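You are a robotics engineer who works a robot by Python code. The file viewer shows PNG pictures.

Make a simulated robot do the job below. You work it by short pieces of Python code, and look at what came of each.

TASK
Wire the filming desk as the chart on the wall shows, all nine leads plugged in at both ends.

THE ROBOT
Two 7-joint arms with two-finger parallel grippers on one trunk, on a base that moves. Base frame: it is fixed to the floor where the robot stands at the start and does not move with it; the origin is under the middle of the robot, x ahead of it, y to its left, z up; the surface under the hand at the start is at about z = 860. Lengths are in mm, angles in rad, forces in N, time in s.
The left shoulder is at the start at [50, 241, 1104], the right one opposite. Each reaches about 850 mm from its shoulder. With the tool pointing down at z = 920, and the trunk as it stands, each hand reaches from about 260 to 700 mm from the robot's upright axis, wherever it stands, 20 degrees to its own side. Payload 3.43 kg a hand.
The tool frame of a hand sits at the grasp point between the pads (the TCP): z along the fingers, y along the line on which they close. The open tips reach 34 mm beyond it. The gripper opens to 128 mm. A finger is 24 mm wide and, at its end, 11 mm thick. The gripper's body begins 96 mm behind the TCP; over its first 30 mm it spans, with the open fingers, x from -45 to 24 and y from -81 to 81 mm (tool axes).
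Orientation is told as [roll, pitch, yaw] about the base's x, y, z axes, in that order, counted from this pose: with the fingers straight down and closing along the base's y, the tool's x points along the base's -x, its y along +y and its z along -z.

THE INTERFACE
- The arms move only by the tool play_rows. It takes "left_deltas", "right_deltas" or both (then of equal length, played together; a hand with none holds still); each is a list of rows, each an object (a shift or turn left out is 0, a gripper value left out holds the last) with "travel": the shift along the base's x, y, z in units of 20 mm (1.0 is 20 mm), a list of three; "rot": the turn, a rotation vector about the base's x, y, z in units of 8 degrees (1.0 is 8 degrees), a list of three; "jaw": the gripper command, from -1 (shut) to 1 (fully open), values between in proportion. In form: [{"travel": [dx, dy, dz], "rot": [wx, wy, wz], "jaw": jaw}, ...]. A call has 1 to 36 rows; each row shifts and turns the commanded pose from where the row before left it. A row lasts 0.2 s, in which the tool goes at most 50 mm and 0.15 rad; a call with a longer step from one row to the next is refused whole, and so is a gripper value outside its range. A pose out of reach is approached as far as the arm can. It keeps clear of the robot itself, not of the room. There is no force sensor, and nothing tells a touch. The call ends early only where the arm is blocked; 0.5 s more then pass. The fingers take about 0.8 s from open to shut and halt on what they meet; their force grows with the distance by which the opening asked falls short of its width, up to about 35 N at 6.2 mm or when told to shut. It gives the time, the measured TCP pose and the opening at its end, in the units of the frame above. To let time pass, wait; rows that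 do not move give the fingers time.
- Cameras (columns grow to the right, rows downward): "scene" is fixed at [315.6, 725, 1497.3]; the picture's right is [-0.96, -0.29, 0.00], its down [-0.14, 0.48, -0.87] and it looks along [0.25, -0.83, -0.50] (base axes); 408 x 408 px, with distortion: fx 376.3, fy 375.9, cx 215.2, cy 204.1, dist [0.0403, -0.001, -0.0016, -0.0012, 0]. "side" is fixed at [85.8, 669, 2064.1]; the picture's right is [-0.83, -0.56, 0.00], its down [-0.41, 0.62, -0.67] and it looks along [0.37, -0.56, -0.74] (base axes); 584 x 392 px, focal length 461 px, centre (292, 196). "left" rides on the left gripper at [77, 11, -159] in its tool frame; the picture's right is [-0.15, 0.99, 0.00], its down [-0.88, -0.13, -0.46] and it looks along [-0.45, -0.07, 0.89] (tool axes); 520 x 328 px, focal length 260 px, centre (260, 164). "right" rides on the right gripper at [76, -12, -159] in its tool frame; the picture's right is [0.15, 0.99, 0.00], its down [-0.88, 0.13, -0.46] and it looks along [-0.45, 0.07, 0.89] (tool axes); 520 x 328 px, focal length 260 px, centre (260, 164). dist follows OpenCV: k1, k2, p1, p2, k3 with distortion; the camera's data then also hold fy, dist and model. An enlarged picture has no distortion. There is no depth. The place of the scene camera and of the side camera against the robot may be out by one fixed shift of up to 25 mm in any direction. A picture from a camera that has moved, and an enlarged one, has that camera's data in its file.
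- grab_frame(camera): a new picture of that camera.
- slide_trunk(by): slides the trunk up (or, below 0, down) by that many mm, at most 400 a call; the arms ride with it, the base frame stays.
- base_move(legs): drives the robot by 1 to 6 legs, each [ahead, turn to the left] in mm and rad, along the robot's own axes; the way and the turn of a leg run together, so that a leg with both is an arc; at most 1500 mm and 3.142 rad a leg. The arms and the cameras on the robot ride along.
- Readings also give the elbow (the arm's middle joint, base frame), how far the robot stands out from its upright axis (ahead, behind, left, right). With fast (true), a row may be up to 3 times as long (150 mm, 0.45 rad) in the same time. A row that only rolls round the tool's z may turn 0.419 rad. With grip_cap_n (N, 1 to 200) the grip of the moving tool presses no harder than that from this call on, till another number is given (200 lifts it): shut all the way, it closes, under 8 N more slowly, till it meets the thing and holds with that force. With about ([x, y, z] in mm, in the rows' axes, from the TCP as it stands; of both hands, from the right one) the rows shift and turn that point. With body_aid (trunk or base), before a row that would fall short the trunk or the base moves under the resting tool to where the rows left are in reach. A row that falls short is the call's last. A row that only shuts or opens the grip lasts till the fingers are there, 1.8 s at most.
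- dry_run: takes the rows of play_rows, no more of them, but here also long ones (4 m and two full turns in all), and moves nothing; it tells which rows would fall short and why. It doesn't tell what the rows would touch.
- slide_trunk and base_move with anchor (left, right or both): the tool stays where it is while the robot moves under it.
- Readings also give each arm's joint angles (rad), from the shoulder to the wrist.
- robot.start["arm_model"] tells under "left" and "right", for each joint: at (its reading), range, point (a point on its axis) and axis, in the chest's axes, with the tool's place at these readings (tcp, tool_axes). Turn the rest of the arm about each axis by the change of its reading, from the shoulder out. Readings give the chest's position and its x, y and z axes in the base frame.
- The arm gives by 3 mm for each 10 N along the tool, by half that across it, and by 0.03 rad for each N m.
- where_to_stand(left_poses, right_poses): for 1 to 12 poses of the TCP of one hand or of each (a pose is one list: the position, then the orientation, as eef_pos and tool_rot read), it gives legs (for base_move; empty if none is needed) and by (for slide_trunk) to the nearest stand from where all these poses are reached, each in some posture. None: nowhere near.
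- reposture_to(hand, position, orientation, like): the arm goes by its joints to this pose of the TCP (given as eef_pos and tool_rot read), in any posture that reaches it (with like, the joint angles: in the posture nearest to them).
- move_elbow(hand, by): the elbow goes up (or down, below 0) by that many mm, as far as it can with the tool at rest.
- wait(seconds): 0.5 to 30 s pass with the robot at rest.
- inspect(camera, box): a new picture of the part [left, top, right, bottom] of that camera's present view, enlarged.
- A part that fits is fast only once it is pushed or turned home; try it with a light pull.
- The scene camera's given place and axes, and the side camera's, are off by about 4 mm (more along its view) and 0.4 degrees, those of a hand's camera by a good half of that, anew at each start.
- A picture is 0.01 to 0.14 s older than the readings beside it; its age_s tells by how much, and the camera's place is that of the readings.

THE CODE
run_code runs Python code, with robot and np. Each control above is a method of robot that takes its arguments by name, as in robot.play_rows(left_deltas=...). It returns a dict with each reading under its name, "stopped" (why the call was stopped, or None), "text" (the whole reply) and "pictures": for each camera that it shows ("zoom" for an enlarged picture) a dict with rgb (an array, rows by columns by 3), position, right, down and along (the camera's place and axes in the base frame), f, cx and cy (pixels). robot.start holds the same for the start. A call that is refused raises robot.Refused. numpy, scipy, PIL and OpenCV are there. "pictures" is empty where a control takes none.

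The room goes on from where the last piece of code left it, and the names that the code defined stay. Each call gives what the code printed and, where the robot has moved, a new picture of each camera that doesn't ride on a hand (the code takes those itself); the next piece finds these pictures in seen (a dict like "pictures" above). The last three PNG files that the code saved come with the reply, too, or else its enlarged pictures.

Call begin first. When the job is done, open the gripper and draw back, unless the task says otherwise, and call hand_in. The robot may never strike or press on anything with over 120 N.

Request:
begin()

```text
The code runs in /workdir/runs/start0.
clock: 0.0
left_eef_pos: [433.9, 82.7, 1221.1]
left_tool_rot: [-0.001, 0.001, 0.001]
left_gripper_width: 128.0
left_joint angles: [2.349, 0.236, -1.634, 1.08, -0.922, 2.011, -2.171]
left_elbow: [268.4, 295.5, 1318.0]
right_eef_pos: [379.5, -336.3, 1196.1]
right_tool_rot: [-0.001, -0.002, 0.0]
right_gripper_width: 127.9
right_joint angles: [-0.202, 2.41, 0.632, 1.492, -0.738, 1.854, -2.728]
right_elbow: [115.1, -439.1, 1332.2]
trunk travel left (down, up): [-275.0, 126.0]
robot x, y, heading: [0.7, -3.8, 0.002]
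stands out: [480.0, 280.0, 359.0, 512.0]
chest position: [-0.3, 0.2, 1103.3]
chest axes: [[1.0, 0.0, 0.0], [0.0, 1.0, 0.0], [0.0, 0.0, 1.0]]
at 0 s; pictures: scene, side
```

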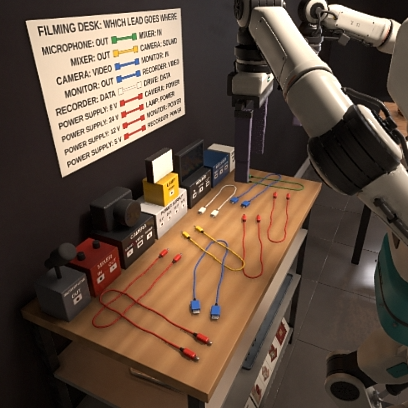

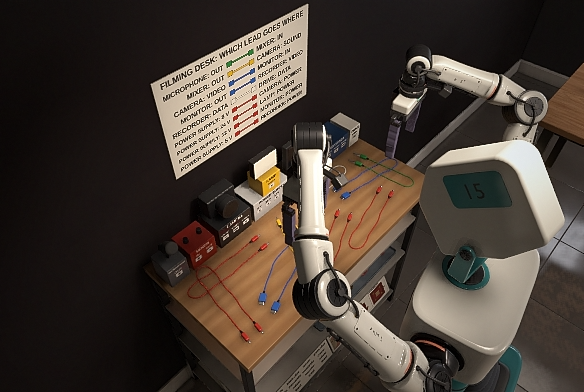

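```python
import numpy as np, cv2, json
from PIL import Image
print(robot.start.keys())
print(robot.start['arm_model'])
def save(p,name,scale=1):
    im=Image.fromarray(np.asarray(p['rgb'] if isinstance(p,dict) else p).astype(np.uint8))
    if scale!=1: im=im.resize((int(im.width*scale),int(im.height*scale)),Image.LANCZOS)
    im.save(name)
r=robot.inspect(camera='scene',box=[20,0,200,180])
print(r['text']); print({k:v for k,v in r['pictures']['zoom'].items() if k!='rgb'}, r['pictures']['zoom']['rgb'].shape)
save(r['pictures']['zoom'],'a.png')
r=robot.grab_frame(camera='left'); print(r['text']); save(r['pictures']['left'],'b.png',2)
print({k:v for k,v in r['pictures']['left'].items() if k!='rgb'})
r=robot.grab_frame(camera='right'); save(r['pictures']['right'],'c.png',2)
```

```text
dict_keys(['stopped', 'text', 'clock', 'left_eef_pos', 'left_tool_rot', 'left_gripper_width', 'left_joint angles', 'left_elbow', 'right_eef_pos', 'right_tool_rot', 'right_gripper_width', 'right_joint angles', 'right_elbow', 'trunk travel left (down, up)', 'robot x, y, heading', 'stands out', 'chest position', 'chest axes', 'pictures', 'arm_model'])
{'left': {'at': [2.34939, 0.23527, -1.6345, 1.07984, -0.92206, 2.00992, -2.17084], 'range': [[-1.15192, 2.96706], [-0.40143, 2.56563], [-2.56563, 2.56563], [0.03491, 2.51327], [-2.86234, 2.86234], [-2.00713, 2.00713], [-3.00197, 3.00197]], 'point': [[50.0, 176.7, 0.0], [50.0, 241.1, 0.0], [114.4, 262.8, 63.5], [268.8, 294.0, 214.1], [328.2, 235.7, 265.9], [432.6, 83.5, 352.8], [432.7, 83.4, 297.8]], 'axis': [[0.0, -1.0, 0.0], [-0.7023, 0.0, 0.7119], [-0.6923, -0.2331, -0.6829], [0.6903, 0.0619, -0.7209], [-0.5119, 0.7459, -0.4261], [0.8245, 0.5658, -0.0001], [-0.0005, 0.0009, 1.0]], 'slides': [False, False, False, False, False, False, False], 'tcp':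 [432.7, 83.3, 116.8], 'tool_axes': [[-1.0, -0.0013, -0.0005], [-0.0013, 1.0, -0.0009], [0.0005, -0.0009, -1.0]]}, 'right': {'at': [-0.20333, 2.41082, 0.63129, 1.49138, -0.73862, 1.85424, -2.72865], 'range': [[-1.15192, 2.96706], [-0.40143, 2.56563], [-2.56563, 2.56563], [0.03491, 2.51327], [-2.86234, 2.86234], [-2.00713, 2.00713], [-3.00197, 3.00197]], 'point': [[50.0, -176.8, 0.0], [50.0, -241.2, 0.0], [64.0, -303.2, 67.8], [114.0, -439.3, 230.6], [200.1, -416.3, 271.6], [379.4, -337.7, 328.7], [379.4, -337.7, 273.7]], 'axis': [[0.0, -1.0, 0.0], [-0.9794, 0.0, 0.2019], [0.1504, -0.6674, 0.7294], [-0.4693, 0.6011, 0.6468], [0.8793, 0.3852, 0.28], [-0.4015, 0.9159, 0.0007], [-0.0001, 0.0008, -1.0]], 'slides': [False, False, False, False, False, False, False], 'tcp': [379.4, -337.5, 92.7], 'tool_axes': [[-1.0, -0.0001, 0.0001], [-0.0001, 1.0, 0.0008], [-0.0001, 0.0008, -1.0]]}}
2.29 times; it has an f, cx and cy of its own
{'position': array([ 315.6,  725. , 1497.3]), 'right': array([-0.9572, -0.2896,  0.    ]), 'down': array([-0.1437,  0.4752, -0.8681]), 'along': array([ 0.2513, -0.8309, -0.4965]), 'f': 863.1, 'cx': 442.0, 'cy': 462.1, 'age_s': 0.049} (408, 408, 3)
taken
{'position': array([ 358.2,   94.7, 1381.4]), 'right': array([ 0.1451,  0.9894, -0.0016]), 'down': array([ 0.8801, -0.1282,  0.4573]), 'along': array([ 0.4523, -0.0677, -0.8893]), 'f': 260.2, 'cx': 260.0, 'cy': 164.0, 'age_s': 0.05}
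at 0 s; pictures: a.png, b.png, c.png
```

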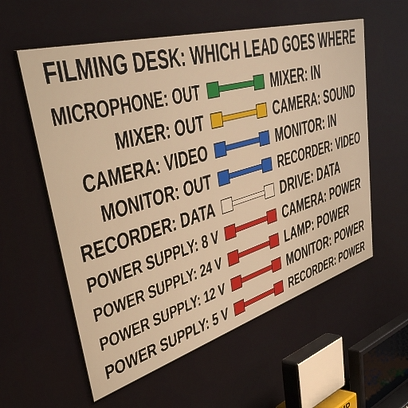

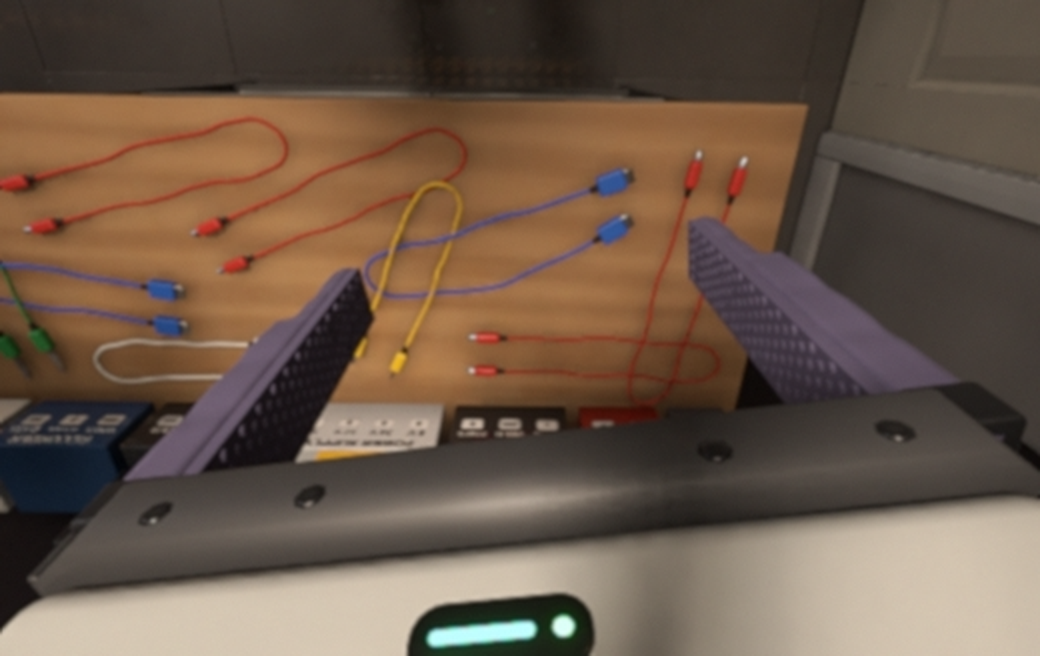

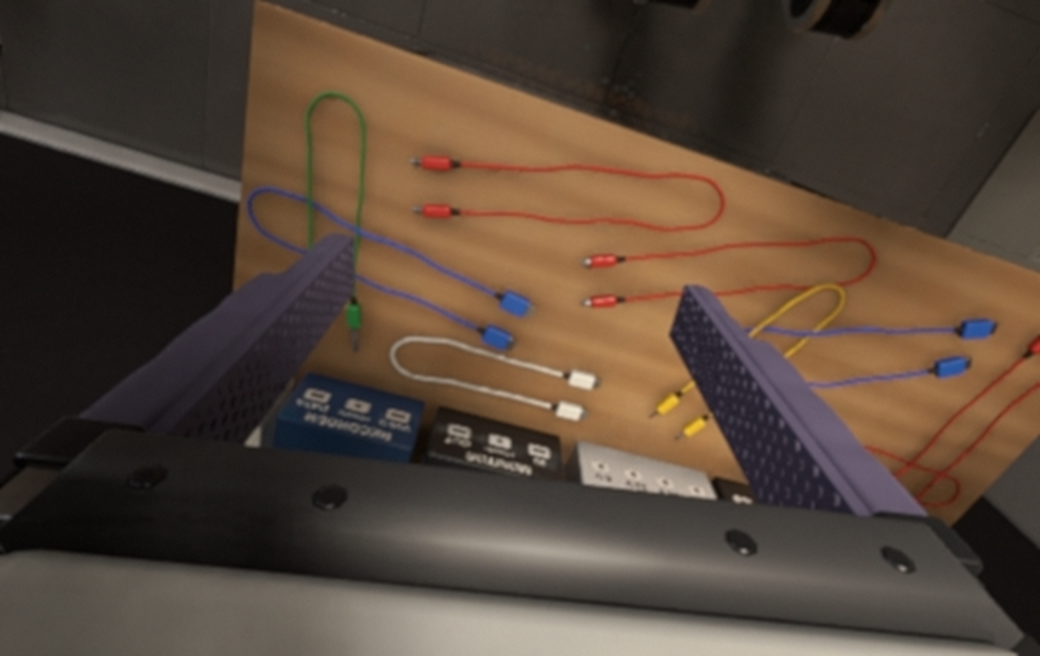

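```python
def zoom(cam,box):
    r=robot.inspect(camera=cam,box=[float(b) for b in box]); return r['pictures']['zoom']
a=zoom('scene',[25,220,135,330]); b=zoom('scene',[100,160,200,260]); c=zoom('scene',[165,125,255,215])
save(a,'a.png',2);save(b,'b.png',2);save(c,'c.png',2)
```

```text
at 0 s; pictures: a.png, b.png, c.png
```

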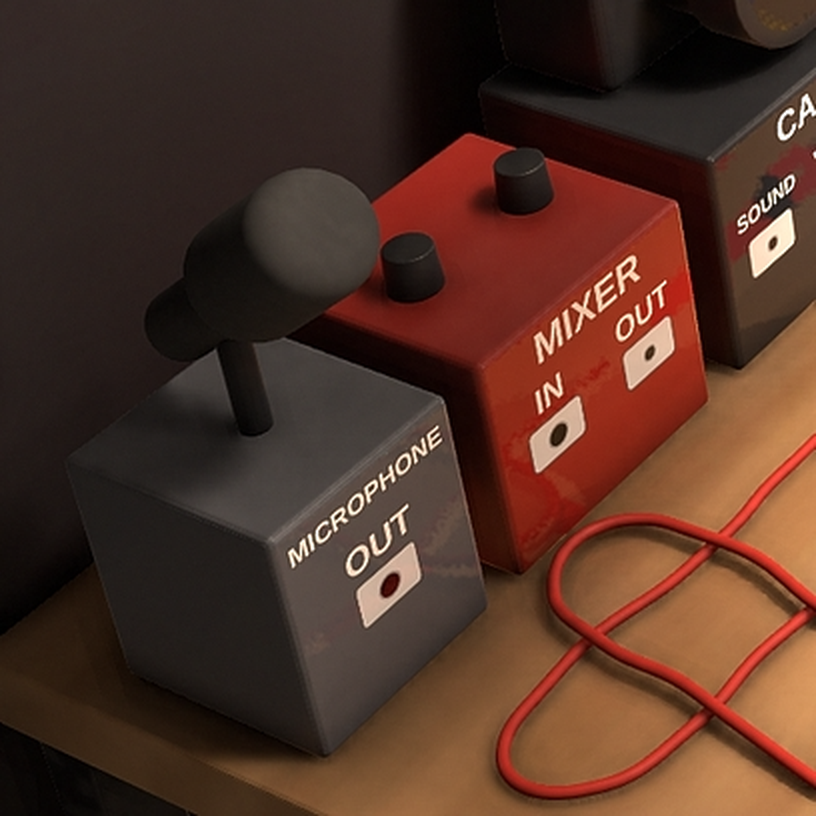

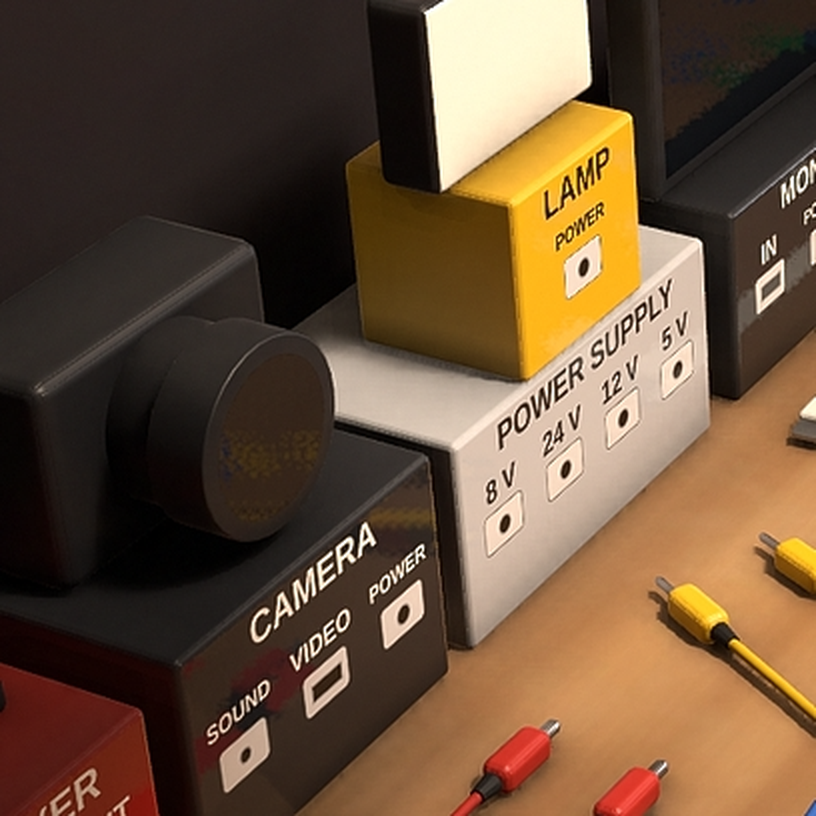

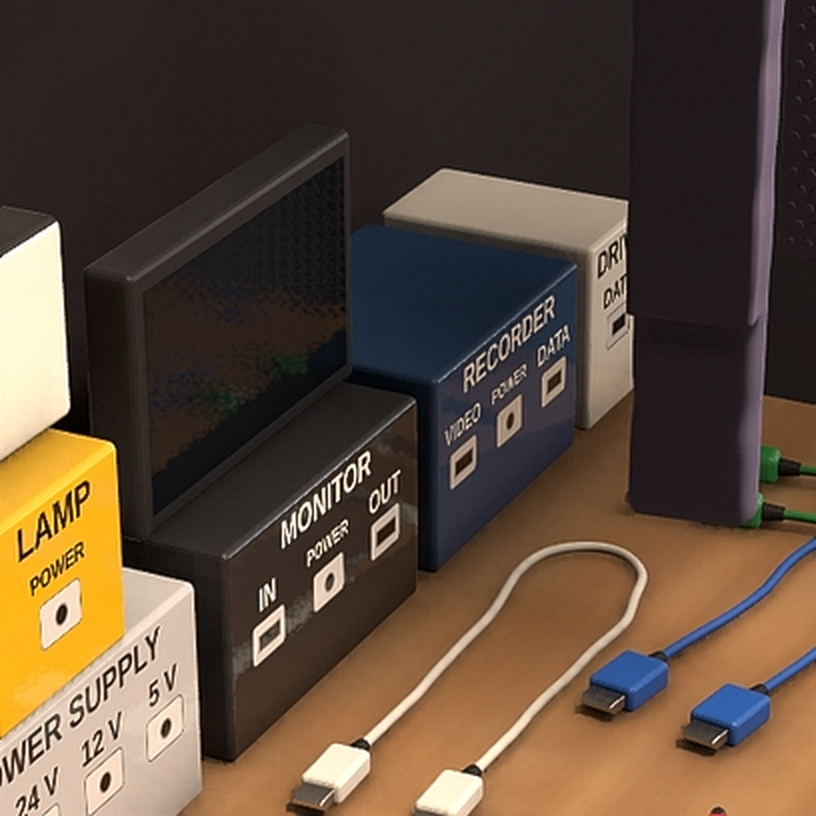

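```python
import time
lib=r'''
import numpy as np, cv2, time
from PIL import Image
from scipy.spatial.transform import Rotation as Rot
R0=np.diag([-1.,1.,-1.])
def rpy2R(rpy): return Rot.from_euler('xyz',rpy).as_matrix()@R0
def R2rpy(R): return Rot.from_matrix(R@R0.T).as_euler('xyz')
def unit(v): v=np.asarray(v,float); return v/np.linalg.norm(v)
def camR(p):
    M=np.array([p['right'],p['down'],p['along']],float).T
    u,s,vt=np.linalg.svd(M); return u@vt
def ray(p,uv):
    d=camR(p)@np.array([(uv[0]-p['cx'])/p['f'],(uv[1]-p['cy'])/p['f'],1.]); return np.array(p['position'],float),unit(d)
def onplane(p,uv,val,ax=2):
    o,d=ray(p,uv); return o+d*(val-o[ax])/d[ax]
def proj(p,X):
    X=np.asarray(X,float); c=(X-np.array(p['position']))@camR(p)
    return np.stack([p['cx']+p['f']*c[...,0]/c[...,2],p['cy']+p['f']*c[...,1]/c[...,2]],-1)
def tri(rays):
    A=np.zeros((3,3));b=np.zeros(3)
    for o,d in rays:
        M=np.eye(3)-np.outer(d,d);A+=M;b+=M@o
    X=np.linalg.solve(A,b)
    return X,[round(float(np.linalg.norm(np.cross(X-o,d))),2) for o,d in rays]
'''
exec(lib)
np.set_printoptions(precision=2,suppress=True,linewidth=160)
L=robot.grab_frame(camera='left')['pictures']['left']; Rr=robot.grab_frame(camera='right')['pictures']['right']
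for n,uv in dict(near_left=(806,105),nearedge=(0,93),pw=(445,405),redA1=(693,175),redA2=(738,180),blue1=(613,182),yel=(399,362),redB=(485,338)).items():
    print(n,onplane(L,np.array(uv)/2,860))
for n,uv in dict(near_right=(257,2),rec=(305,376),mon=(440,408),green=(353,316),red=(436,163)).items():
    print(n,onplane(Rr,np.array(uv)/2,860))
print(tri([ray(L,np.array((613,182))/2),ray(Rr,np.array((976,329))/2)]))
print(tri([ray(L,np.array((163,290))/2),ray(Rr,np.array((514,303))/2)]))
for n,uv in dict(mic=(388,584),mixin=(558,434),mixout=(650,353),snd=(772,242)).items():
    print(n,onplane(a,np.array(uv)/2,905))
t=time.time(); z=zoom('left',[200,100,300,163]); print(time.time()-t, z['rgb'].shape,z['f'])
t=time.time(); z=zoom('left',[200,100,260,160]); print(time.time()-t, z['rgb'].shape,z['f'])
```

```text
near_left [432.54 349.6  860.  ]
nearedge [ 315.29 -381.08  860.  ]
pw [714.66 -50.85 860.  ]
redA1 [481.26 246.85 860.  ]
redA2 [492.5  290.59 860.  ]
blue1 [476.67 169.01 860.  ]
yel [647.13 -91.12 860.  ]
redB [630.28  13.72 860.  ]
near_right [ 290.71 -563.11  860.  ]
rec [ 647.72 -539.13  860.  ]
mon [ 669.66 -386.09  860.  ]
green [ 564.57 -485.99  860.  ]
red [ 395.73 -410.59  860.  ]
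(array([478.36, 167.71, 866.53]), [3.13, 3.13])
(array([ 521.75, -319.85,  863.97]), [1.52, 1.52])
mic [782.24 221.51 905.  ]
mixin [770.03 148.32 905.  ]
mixout [762.64 104.39 905.  ]
snd [752.87  38.7  905.  ]
0.4310629367828369 (328, 520, 3) 1352.9
0.42854952812194824 (328, 520, 3) 1422.3
at 0 s; pictures: 010_zoom.png, 011_zoom.png
```

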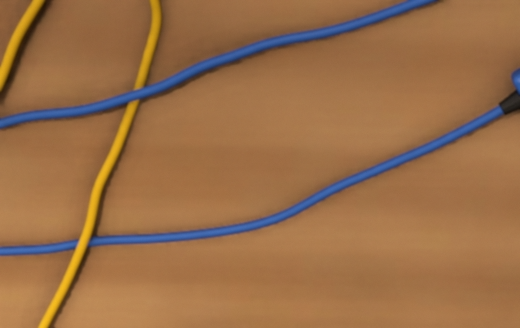

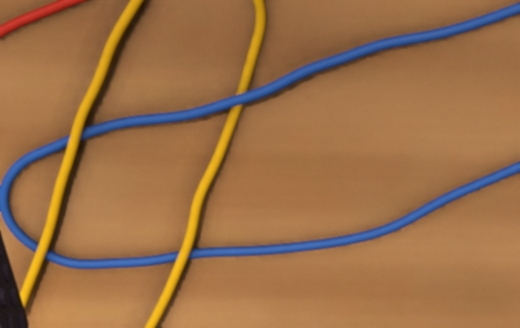

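```python
lib2=r'''
CAMSZ={'left':(520,328),'right':(520,328),'scene':(408,408),'side':(584,392)}
def mosaic(cam,box=None,k=3):
    W,H=CAMSZ[cam]
    if box is None: box=[0,0,W,H]
    tw,th=W/k,H/k
    nx=int(np.ceil((box[2]-box[0]-1)/(tw-4))); ny=int(np.ceil((box[3]-box[1]-1)/(th-4)))
    if box[2]-box[0]<=tw: nx=1
    if box[3]-box[1]<=th: ny=1
    xs=np.linspace(box[0],box[2]-tw,nx) if nx>1 else [min(max(0,(box[0]+box[2]-tw)/2),W-tw)]
    ys=np.linspace(box[1],box[3]-th,ny) if ny>1 else [min(max(0,(box[1]+box[3]-th)/2),H-th)]
    return [zoom(cam,[x,y,x+tw,y+th]) for y in ys for x in xs]
def render(tiles,P):
    out=np.zeros(P.shape[:2]+(3,),np.float32); ws=np.zeros(P.shape[:2],np.float32)
    for t in tiles:
        uv=proj(t,P).astype(np.float32); H,W=t['rgb'].shape[:2]
        dep=(P-np.array(t['position']))@np.array(t['along'])
        uv=uv-PIXOFF
        w=np.clip(np.minimum(np.minimum(uv[...,0],W-1-uv[...,0]),np.minimum(uv[...,1],H-1-uv[...,1])),0,10)*(dep>0)
        im=cv2.remap(np.asarray(t['rgb']).astype(np.float32),uv[...,0],uv[...,1],cv2.INTER_CUBIC)
        out+=im*w[...,None]; ws+=w
    return np.clip(out/np.maximum(ws,1e-6)[...,None],0,255).astype(np.uint8)
PIXOFF=0.5
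YAW=-0.155
def DF():
    n=np.array([np.cos(YAW),np.sin(YAW),0]); u=np.array([-np.sin(YAW),np.cos(YAW),0]); return np.array([n,u,[0,0,1]]).T
def d2b(p): return np.asarray(p,float)@DF().T
def b2d(p): return np.asarray(p,float)@DF()
def ortho(tiles,nr,ur,z=863,s=1.0,grid=50,name=None):
    ns=nr[1]-(np.arange(int((nr[1]-nr[0])*s))+.5)/s; us=ur[1]-(np.arange(int((ur[1]-ur[0])*s))+.5)/s
    N,U=np.meshgrid(ns,us,indexing='ij')
    im=render(tiles,d2b(np.stack([N,U,np.full_like(N,z)],-1))).copy()
    if grid:
        for n in range(int(np.ceil(nr[0]/grid))*grid,int(nr[1]),grid):
            y=int((nr[1]-n)*s); cv2.line(im,(0,y),(8,y),(255,255,255),1); cv2.putText(im,str(n),(10,y+4),0,0.4,(255,255,255),1)
            for u in range(int(np.ceil(ur[0]/grid))*grid,int(ur[1]),grid):
                x=int((ur[1]-u)*s); cv2.drawMarker(im,(x,y),(0,255,255),cv2.MARKER_CROSS,5,1)
        for u in range(int(np.ceil(ur[0]/grid))*grid,int(ur[1]),grid):
            x=int((ur[1]-u)*s); cv2.putText(im,str(u),(x-14,im.shape[0]-5),0,0.4,(255,255,255),1)
    if name: save(im,name)
    return im
'''
exec(lib2)
tl=mosaic('left',[0,0,520,220]); tr=mosaic('right',[0,0,520,250])
ortho(tl,(350,800),(-300,450),s=2,name='a.png'); ortho(tr,(350,800),(-560,190),s=2,name='b.png')
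```

```text
at 0 s; pictures: a.png, b.png
```

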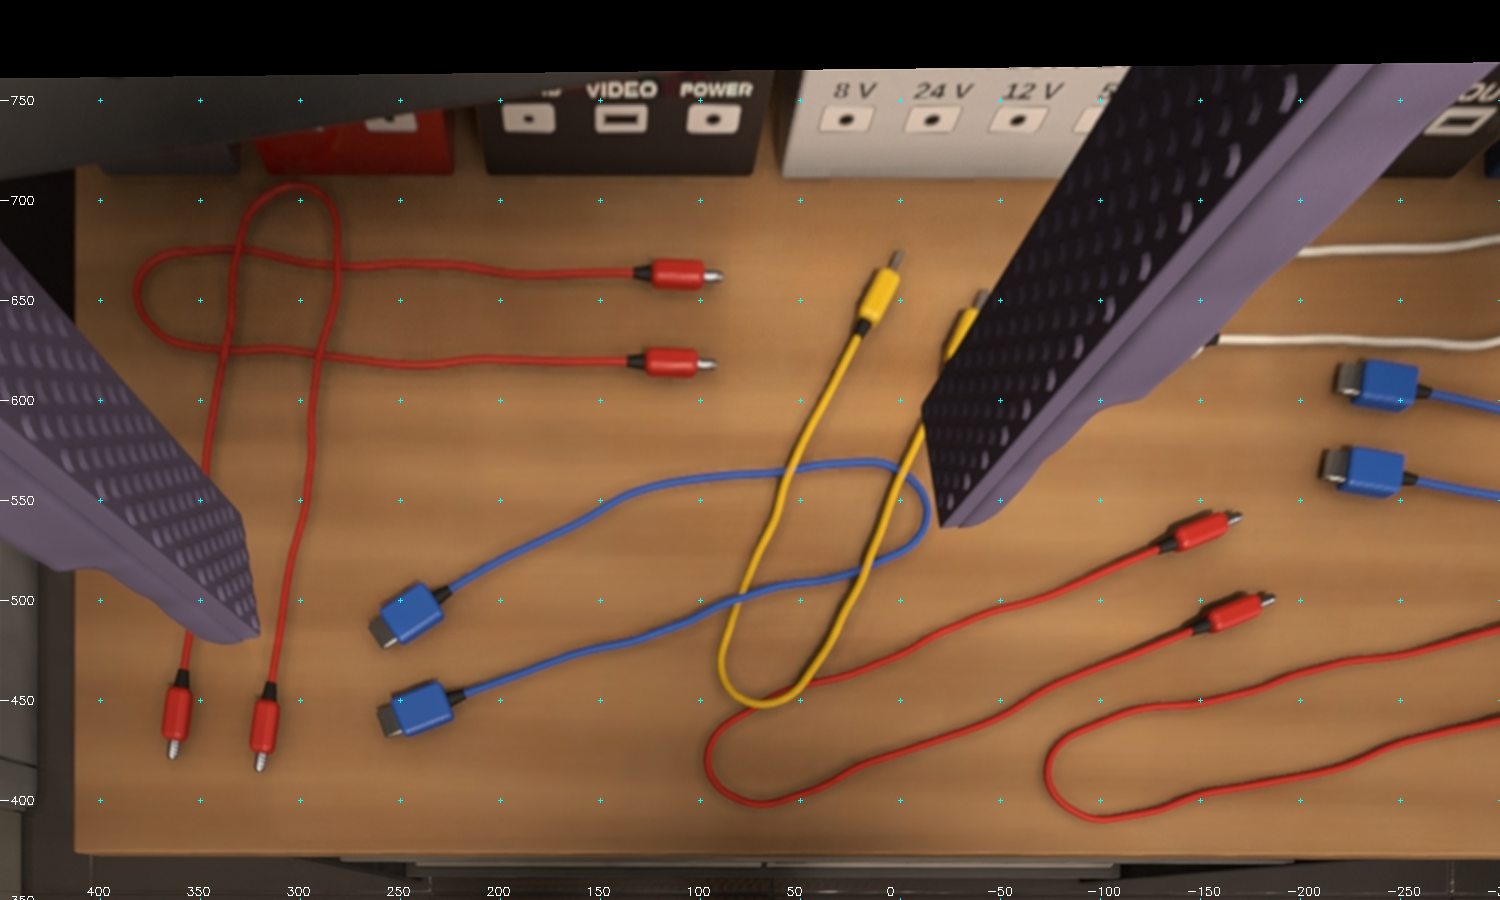

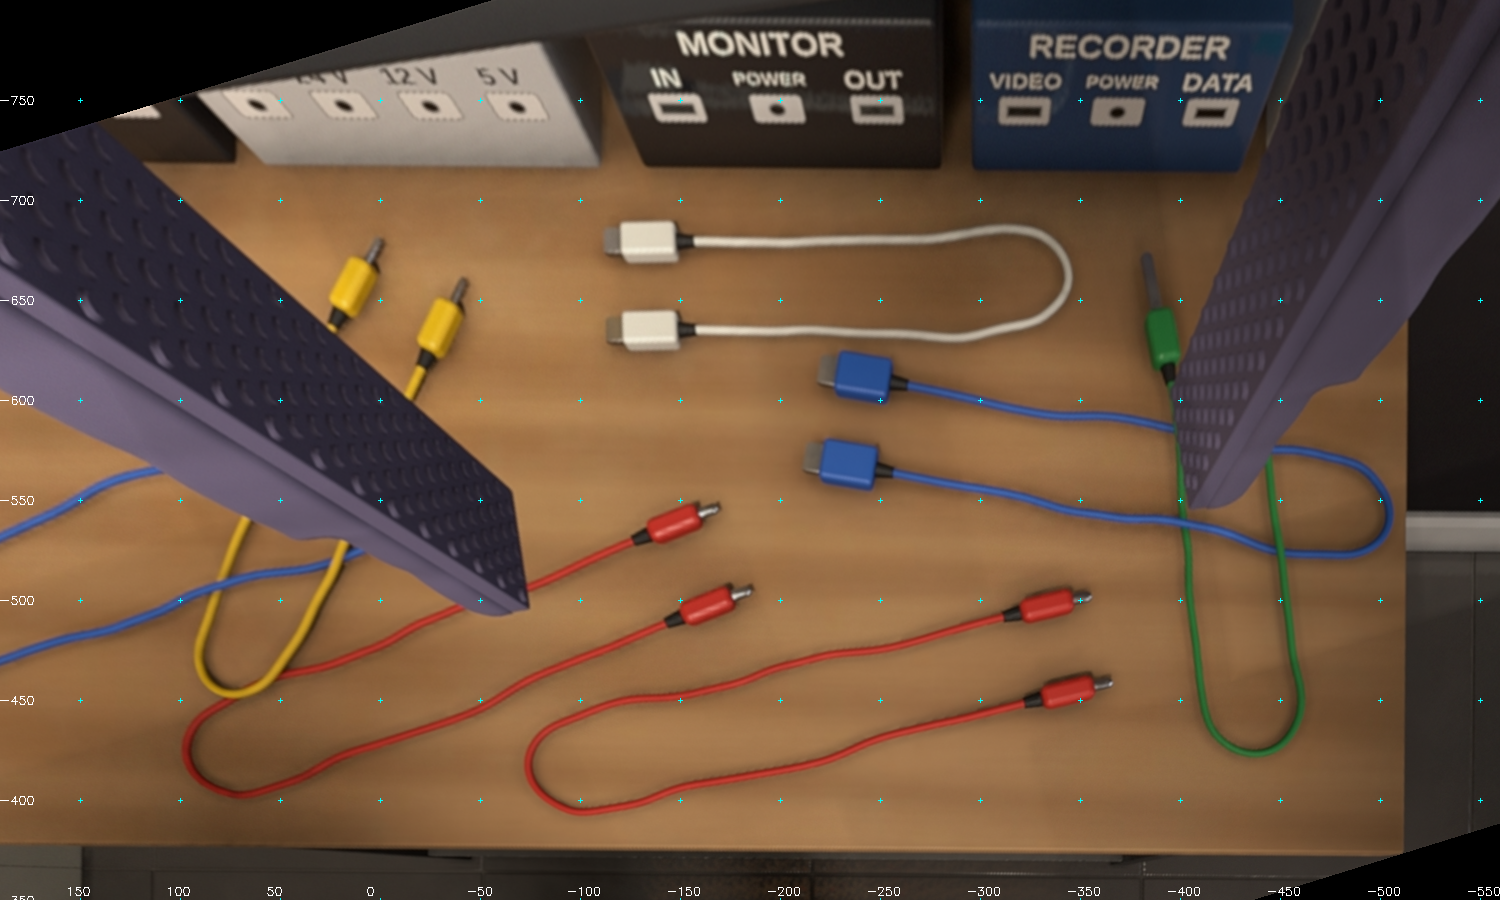

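```python
a=zoom('scene',[200,240,408,408]); save(a,'a.png',2)
b=zoom('right',[300,0,520,140]); save(b,'b.png',2)
for uv in [(840,38),(700,8)]:
    for z in (0,70,140): print(z,b2d(onplane(Rr,np.array(uv)/2,z)))
def TR(yaw,lean): # yaw rel. to the desk normal, lean forward
    return Rot.from_euler('z',YAW+yaw).as_matrix()@Rot.from_euler('y',-lean).as_matrix()@R0
def pose6(pd,R): return [float(x) for x in list(d2b(pd))+list(R2rpy(R))]
th=np.radians(20)
r=robot.where_to_stand(left_poses=[pose6([692,u,931],TR(0,th)) for u in (365,100,-90)],right_poses=[pose6([692,u,931],TR(0,th)) for u in (-470,-200,0)])
print(r)
c=zoom('side',[330,130,584,392]); save(c,'c.png',2)
```

```text
0 [ 88.56 388.55   0.  ]
70 [102.23 353.2   70.  ]
140 [115.89 317.86 140.  ]
0 [130.04  57.44   0.  ]
70 [141.56  39.19  70.  ]
140 [153.09  20.94 140.  ]
{'stopped': None, 'text': 'legs: [[75.0, 0.0], [0.0, -0.262]]\nby: 0.0', 'legs': [[75.0, 0.0], [0.0, -0.262]], 'by': 0.0, 'pictures': {}}
at 0 s; pictures: scene, side, a.png, b.png, c.png
```

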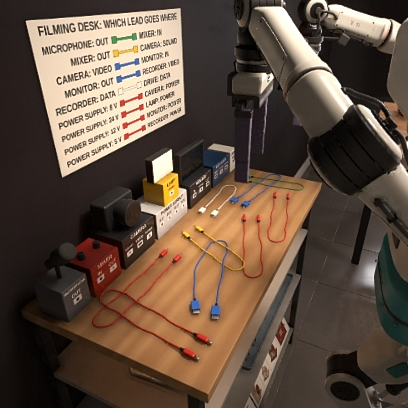

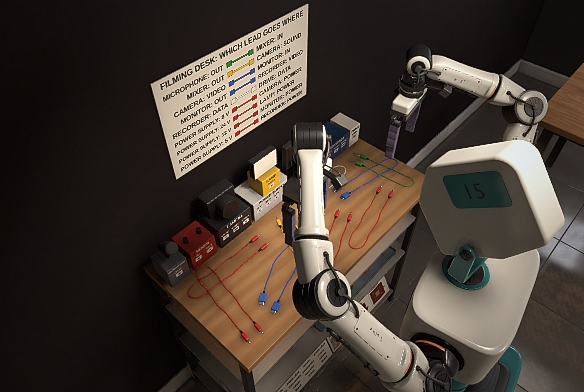

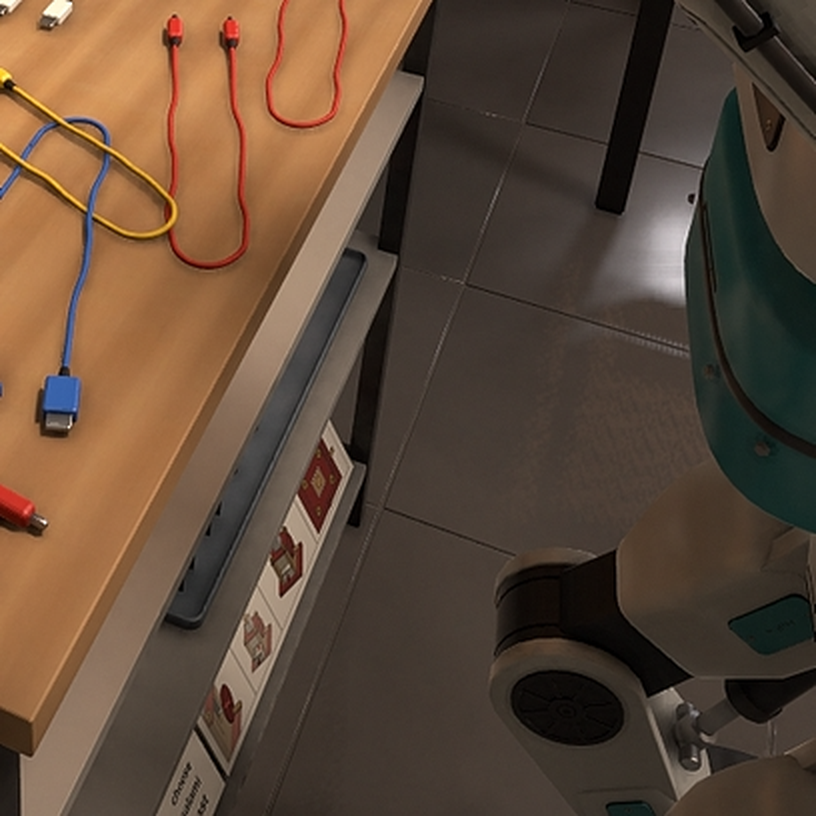

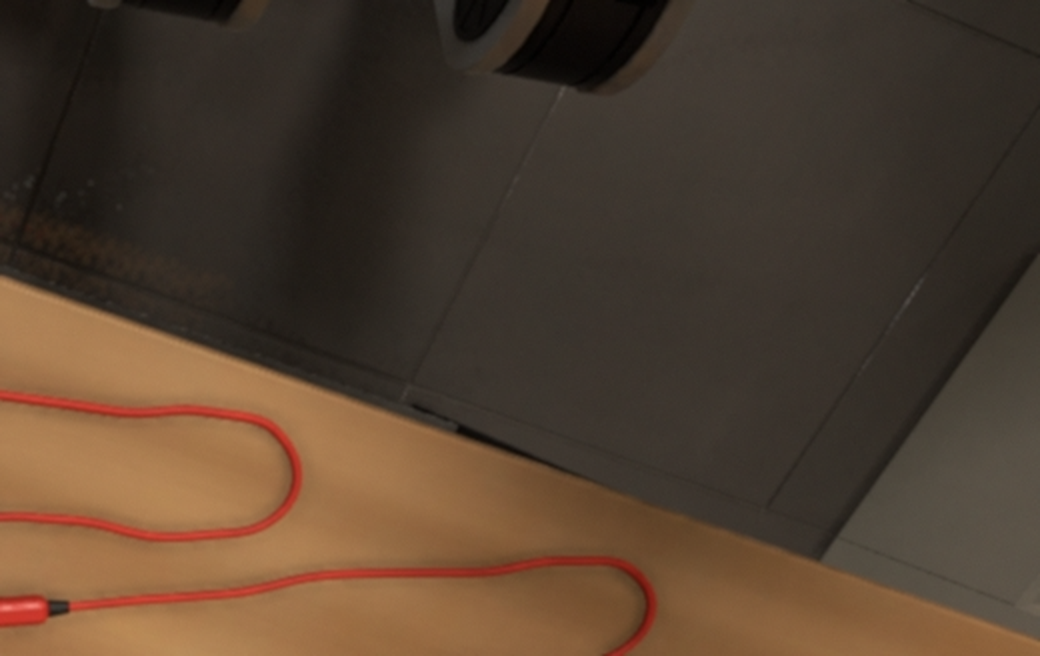

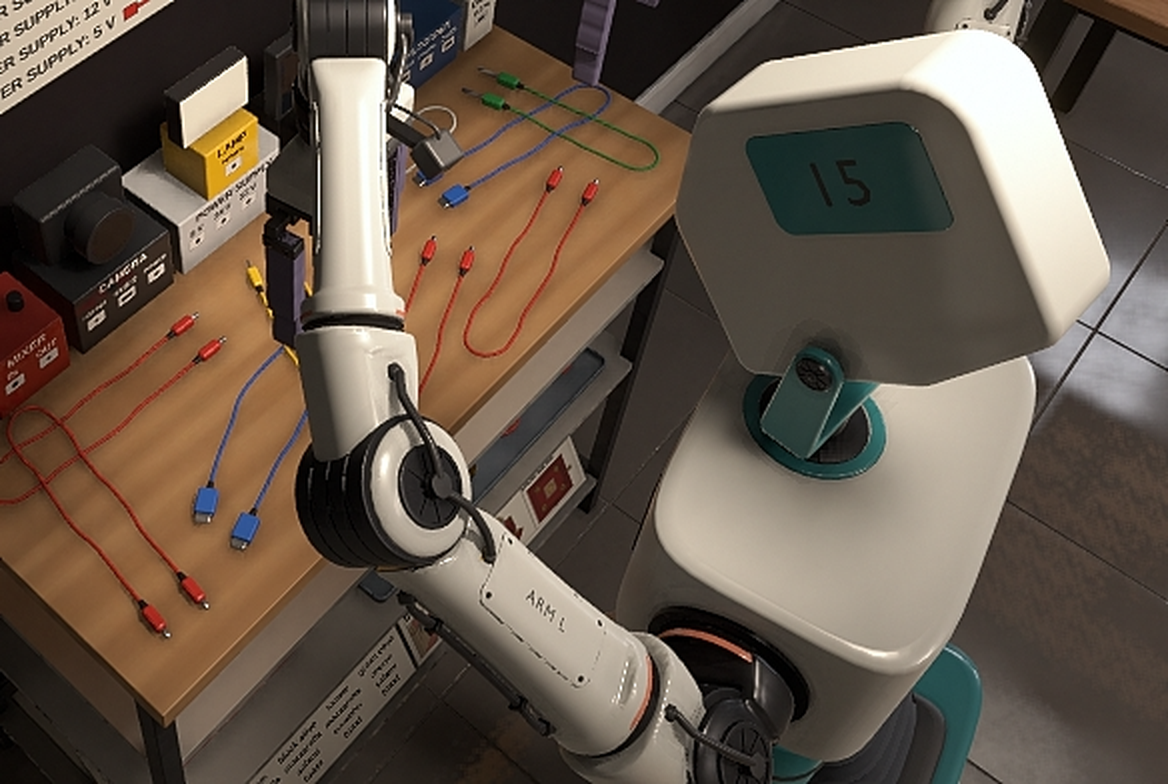

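```python
lib3=r'''
S={}
def upd(r):
    for k,v in r.items():
        if k not in('pictures','text'): S[k]=v
    return r
def pose(h): return np.array(S[h+'_eef_pos'],float), rpy2R(S[h+'_tool_rot'])
def yl(R):
    Rd=DF().T@R; y=Rd[:,1]; yaw=np.arctan2(-y[0],y[1])
    fw=np.array([np.cos(yaw),np.sin(yaw),0]); z=Rd[:,2]
    return np.degrees([yaw,np.arctan2(z@fw,-z[2]),np.arcsin(y[2])])
def st():
    for h in('left','right'):
        p,R=pose(h); print(h,'d',b2d(p),'yaw,lean,roll',yl(R),'w',S[h+'_gripper_width'],'q',np.array(S[h+'_joint angles']),'elb',b2d(S[h+'_elbow']).round())
    print('clock',S['clock'],'chest',S['chest position'],'base',S['robot x, y, heading'],'stopped',S['stopped'])
'''
exec(lib3)
r=upd(robot.base_move(legs=[[0,-0.157],[80,0]])); print(r['text']); st()
```

```text
clock: 2.0
left_eef_pos: [518.1, 1.1, 1220.5]
left_tool_rot: [-0.001, 0.0, -0.157]
left_gripper_width: 128.0
left_joint angles: [2.349, 0.236, -1.634, 1.082, -0.922, 2.011, -2.169]
left_elbow: [391.8, 236.5, 1316.8]
right_eef_pos: [398.2, -406.0, 1196.6]
right_tool_rot: [0.0, 0.0, -0.159]
right_gripper_width: 127.9
right_joint angles: [-0.202, 2.41, 0.632, 1.492, -0.738, 1.855, -2.728]
right_elbow: [121.5, -464.6, 1332.7]
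trunk travel left (down, up): [-275.0, 126.0]
robot x, y, heading: [78.7, -12.6, -0.161]
stands out: [480.0, 280.0, 359.0, 512.0]
chest position: [77.6, -12.9, 1103.5]
chest axes: [[0.9873, -0.1589, -0.0005], [0.1589, 0.9873, 0.0], [0.0005, -0.0001, 1.0]]
left d [ 511.72   81.07 1220.5 ] yaw,lean,roll [-0.11  0.   -0.06] w 128.0 q [ 2.35  0.24 -1.63  1.08 -0.92  2.01 -2.17] elb [ 351.  294. 1317.]
right d [ 456.1  -339.66 1196.6 ] yaw,lean,roll [-0.23  0.    0.  ] w 127.9 q [-0.2   2.41  0.63  1.49 -0.74  1.85 -2.73] elb [ 192. -440. 1333.]
clock 2.0 chest [77.6, -12.9, 1103.5] base [78.7, -12.6, -0.161] stopped None
at 2 s; pictures: scene, side
```

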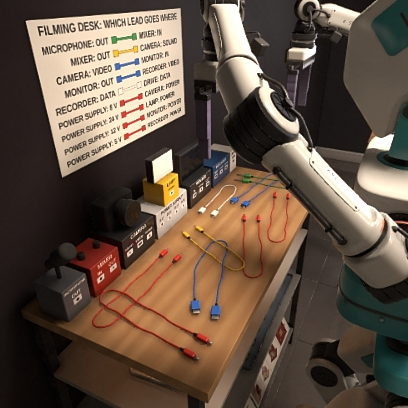

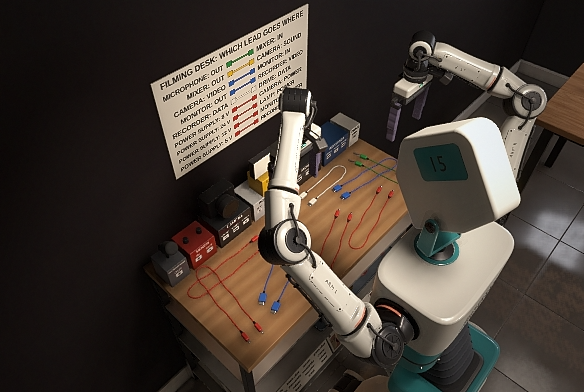

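```python
lib4=r'''
CMD={}
def sync(h=None):
    for k in ([h] if h else ['left','right']): CMD[k]=pose(k)
def mkrows(p0,Ra,p1,Rb,step=30,rstep=0.12,n=None):
    dv=Rot.from_matrix(Rb@Ra.T).as_rotvec(); dp=p1-p0
    if n is None: n=max(1,int(np.ceil(max(np.linalg.norm(dp)/step,np.linalg.norm(dv)/rstep))))
    return [{'travel':[float(x) for x in dp/n/20],'rot':[float(x) for x in dv/n/np.radians(8)]} for i in range(n)]
class Short(Exception): pass
def path(h,wps,step=30,rstep=0.12,dry=False,check=True,**kw):
    # wps: list of (desk position or None, R or None)
    p,R=CMD[h]; rows=[]
    for pd,Rn in wps:
        p1=p if pd is None else d2b(pd); R1=R if Rn is None else Rn
        rows+=mkrows(p,R,p1,R1,step,rstep); p,R=p1,R1
    if dry:
        if len(rows)>36: print('only the first 36 of',len(rows))
        r=robot.dry_run(**{h+'_deltas':rows[:36]}); print(h,r['text']); return r
    for i in range(0,len(rows),36):
        r=upd(robot.play_rows(**{h+'_deltas':rows[i:i+36]},**kw))
        pm,Rm=pose(h)
        if r['stopped']:
            sync(h); print('STOPPED',r['stopped']); st(); raise Short(r['stopped'])
    e=np.linalg.norm(pm-p); er=np.linalg.norm(Rot.from_matrix(Rm@R.T).as_rotvec())
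    CMD[h]=(p,R)
    if check and (e>6 or er>0.04):
        print('OFF',e,er,r['text'][:400]); sync(h); raise Short('off')
    return r
def mv(h,pd=None,R=None,**kw): return path(h,[(pd,R)],**kw)
def rel(h,d,**kw): return mv(h,b2d(CMD[h][0])+np.asarray(d,float),**kw)
def jaw(h,w,**kw):
    j=float(np.clip(w/64-1,-1,1)); r=upd(robot.play_rows(**{h+'_deltas':[{'jaw':j}]},**kw)); return S[h+'_gripper_width']
def err(h):
    p,R=pose(h); return b2d(p-CMD[h][0]), np.degrees(b2d(Rot.from_matrix(R@CMD[h][1].T).as_rotvec()))
def TRd(yaw,lean): return TR(np.radians(yaw),np.radians(lean))
'''
exec(lib4); sync()
mv('left',[520,200,1050],TRd(0,20),dry=True); mv('right',[520,-280,1050],TRd(0,20),dry=True)
r=mv('left',[520,200,1050],TRd(0,20)); print(r['text']); print(err('left'))
r=mv('right',[520,-280,1050],TRd(0,20)); print(err('right'),err('left')); st()
save(robot.grab_frame(camera='left')['pictures']['left'],'a.png',2); save(robot.grab_frame(camera='right')['pictures']['right'],'b.png',2)
```

```text
left every row is in reach
right every row is in reach
clock: 3.9
left_eef_pos: [542.2, 116.6, 1049.8]
left_tool_rot: [0.004, -0.35, -0.159]
left_gripper_width: 128.0
left_joint angles: [2.337, 0.857, -1.892, 2.046, -1.33, 1.454, -2.011]
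left_elbow: [362.0, 411.4, 1251.3]
right_eef_pos: [398.2, -406.2, 1196.8]
right_tool_rot: [0.001, 0.0, -0.159]
right_gripper_width: 127.9
right_joint angles: [-0.202, 2.409, 0.63, 1.494, -0.74, 1.854, -2.728]
right_elbow: [119.9, -466.1, 1336.1]
left joints allow a turn about the tool's z of: [0.873, -5.236]
trunk travel left (down, up): [-275.0, 126.0]
robot x, y, heading: [79.1, -12.7, -0.161]
stands out: [461.0, 280.0, 529.0, 513.0]
chest position: [77.9, -12.3, 1104.9]
chest axes: [[0.9873, -0.159, 0.0], [0.159, 0.9873, 0.0001], [0.0, -0.0001, 1.0]]
(array([-2.3 , -1.09, -0.2 ]), array([ 0.22, -0.05, -0.15]))
(array([1.82, 0.41, 0.2 ]), array([ 0.  ,  0.12, -0.11])) (array([-2.51, -1.03,  0.  ]), array([ 0.22, -0.05, -0.15]))
left d [ 517.49  198.97 1050.  ] yaw,lean,roll [-0.15 20.05  0.22] w 128.0 q [ 2.34  0.86 -1.89  2.05 -1.33  1.45 -2.01] elb [ 293.  460. 1249.]
right d [ 521.82 -279.59 1050.2 ] yaw,lean,roll [-0.11 19.88  0.  ] w 127.9 q [-0.33  2.29  0.62  2.03 -1.14  1.19 -2.33] elb [ 211. -471. 1303.]
clock 5.7 chest [77.9, -12.2, 1104.7] base [79.1, -12.7, -0.161] stopped None
at 6 s; pictures: scene, side, a.png, b.png
```

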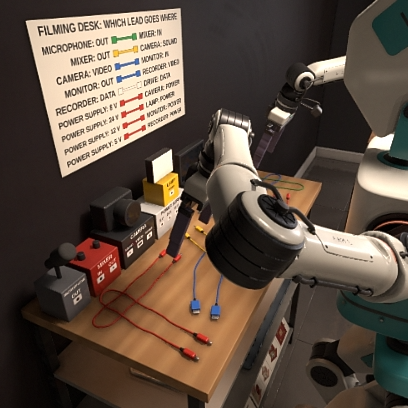

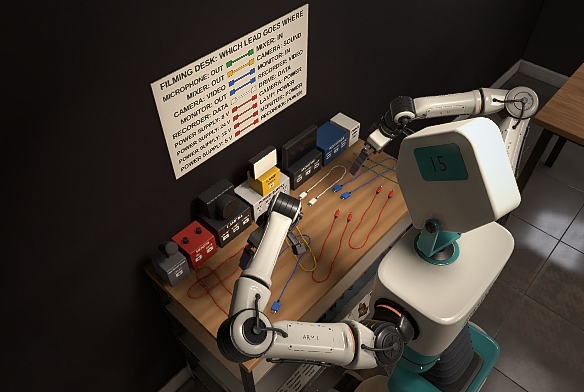

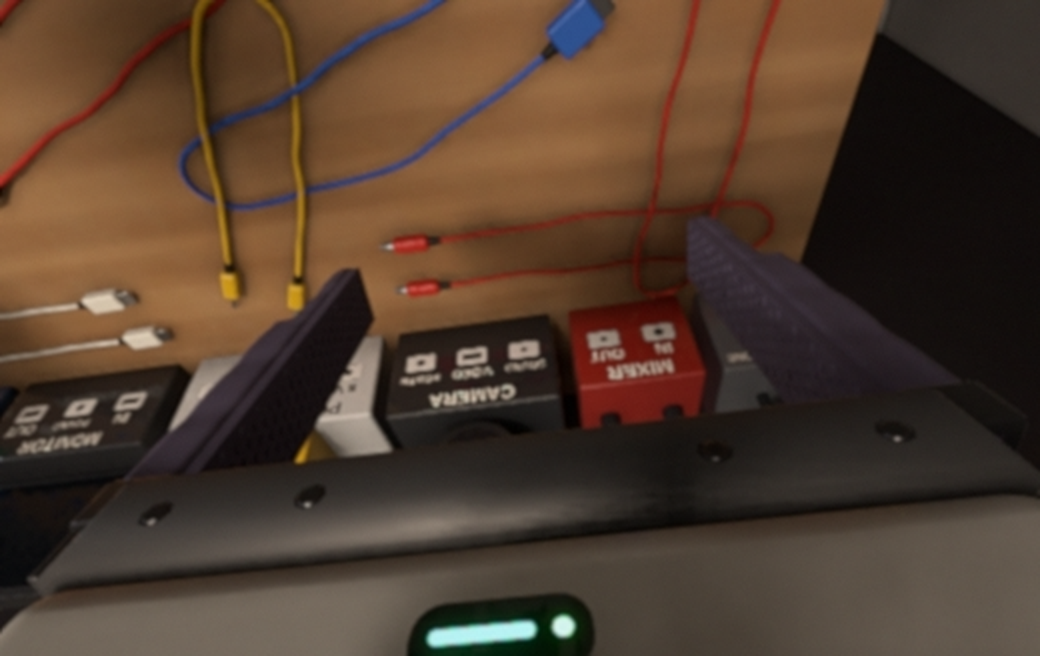

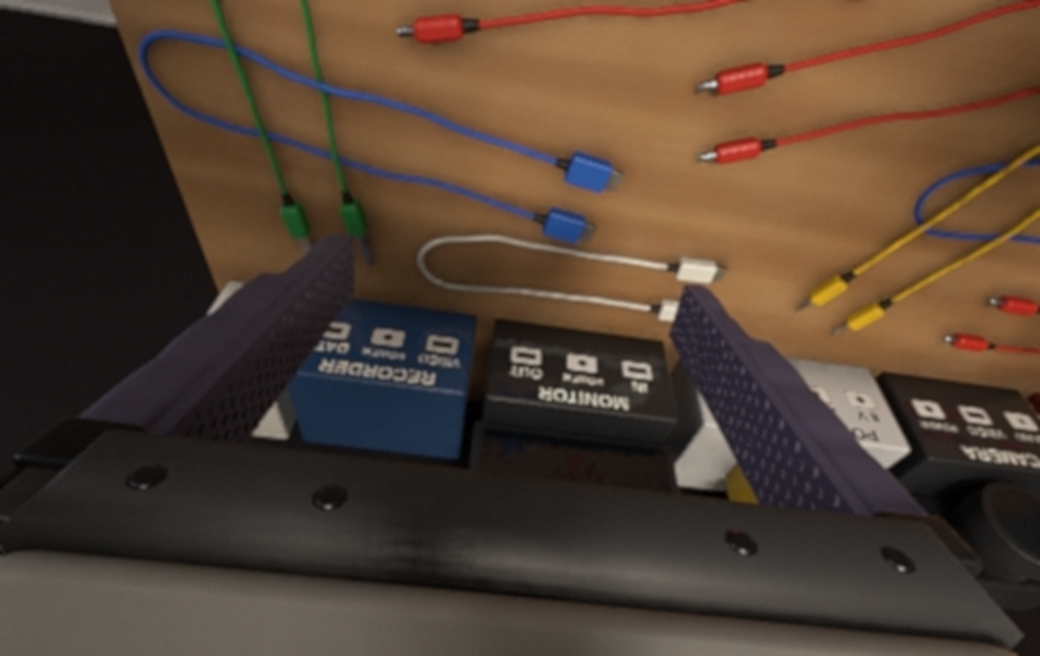

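```python
lib5=r'''
def front(tiles,ur,zr,n=713,s=3.0,grid=20,name=None):
    zs=zr[1]-(np.arange(int((zr[1]-zr[0])*s))+.5)/s; us=ur[1]-(np.arange(int((ur[1]-ur[0])*s))+.5)/s
    Z,U=np.meshgrid(zs,us,indexing='ij')
    im=render(tiles,d2b(np.stack([np.full_like(Z,n),U,Z],-1))).copy()
    if grid:
        for z in range(int(np.ceil(zr[0]/grid))*grid,int(zr[1]),grid):
            y=int((zr[1]-z)*s); cv2.line(im,(0,y),(8,y),(0,255,255),1); cv2.putText(im,str(z),(10,y+4),0,0.4,(0,255,255),1)
        for u in range(int(np.ceil(ur[0]/grid))*grid,int(ur[1]),grid):
            x=int((ur[1]-u)*s); cv2.line(im,(x,im.shape[0]-1),(x,im.shape[0]-8),(0,255,255),1); cv2.putText(im,str(u),(x-14,im.shape[0]-12),0,0.4,(0,255,255),1)
    if name: save(im,name)
    return im
'''
exec(lib5)
mv('left',[540,220,960],TRd(0,40)); mv('right',[540,-300,960],TRd(0,40)); st()
tl=mosaic('left',[0,60,520,240]); tr=mosaic('right',[0,60,520,240])
A=front(tl,(-100,420),(840,1000)); B=front(tr,(-520,0),(840,1000)); save(np.vstack([A,B]),'a.png')
save(robot.grab_frame(camera='left')['pictures']['left'],'b.png',2)
```

```text
left d [537.27 218.77 958.5 ] yaw,lean,roll [ 0.01 40.11  0.22] w 128.0 q [ 2.18  1.02 -2.09  2.4  -2.06  1.22 -1.66] elb [ 278.  493. 1194.]
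right d [ 540.36 -299.17  959.7 ] yaw,lean,roll [-0.2  40.05  0.31] w 127.9 q [-0.35  2.08  0.34  2.36 -1.99  0.86 -1.84] elb [ 199. -509. 1241.]
clock 8.2 chest [77.8, -12.5, 1103.2] base [79.1, -12.7, -0.161] stopped None
at 8 s; pictures: scene, side, a.png, b.png
```

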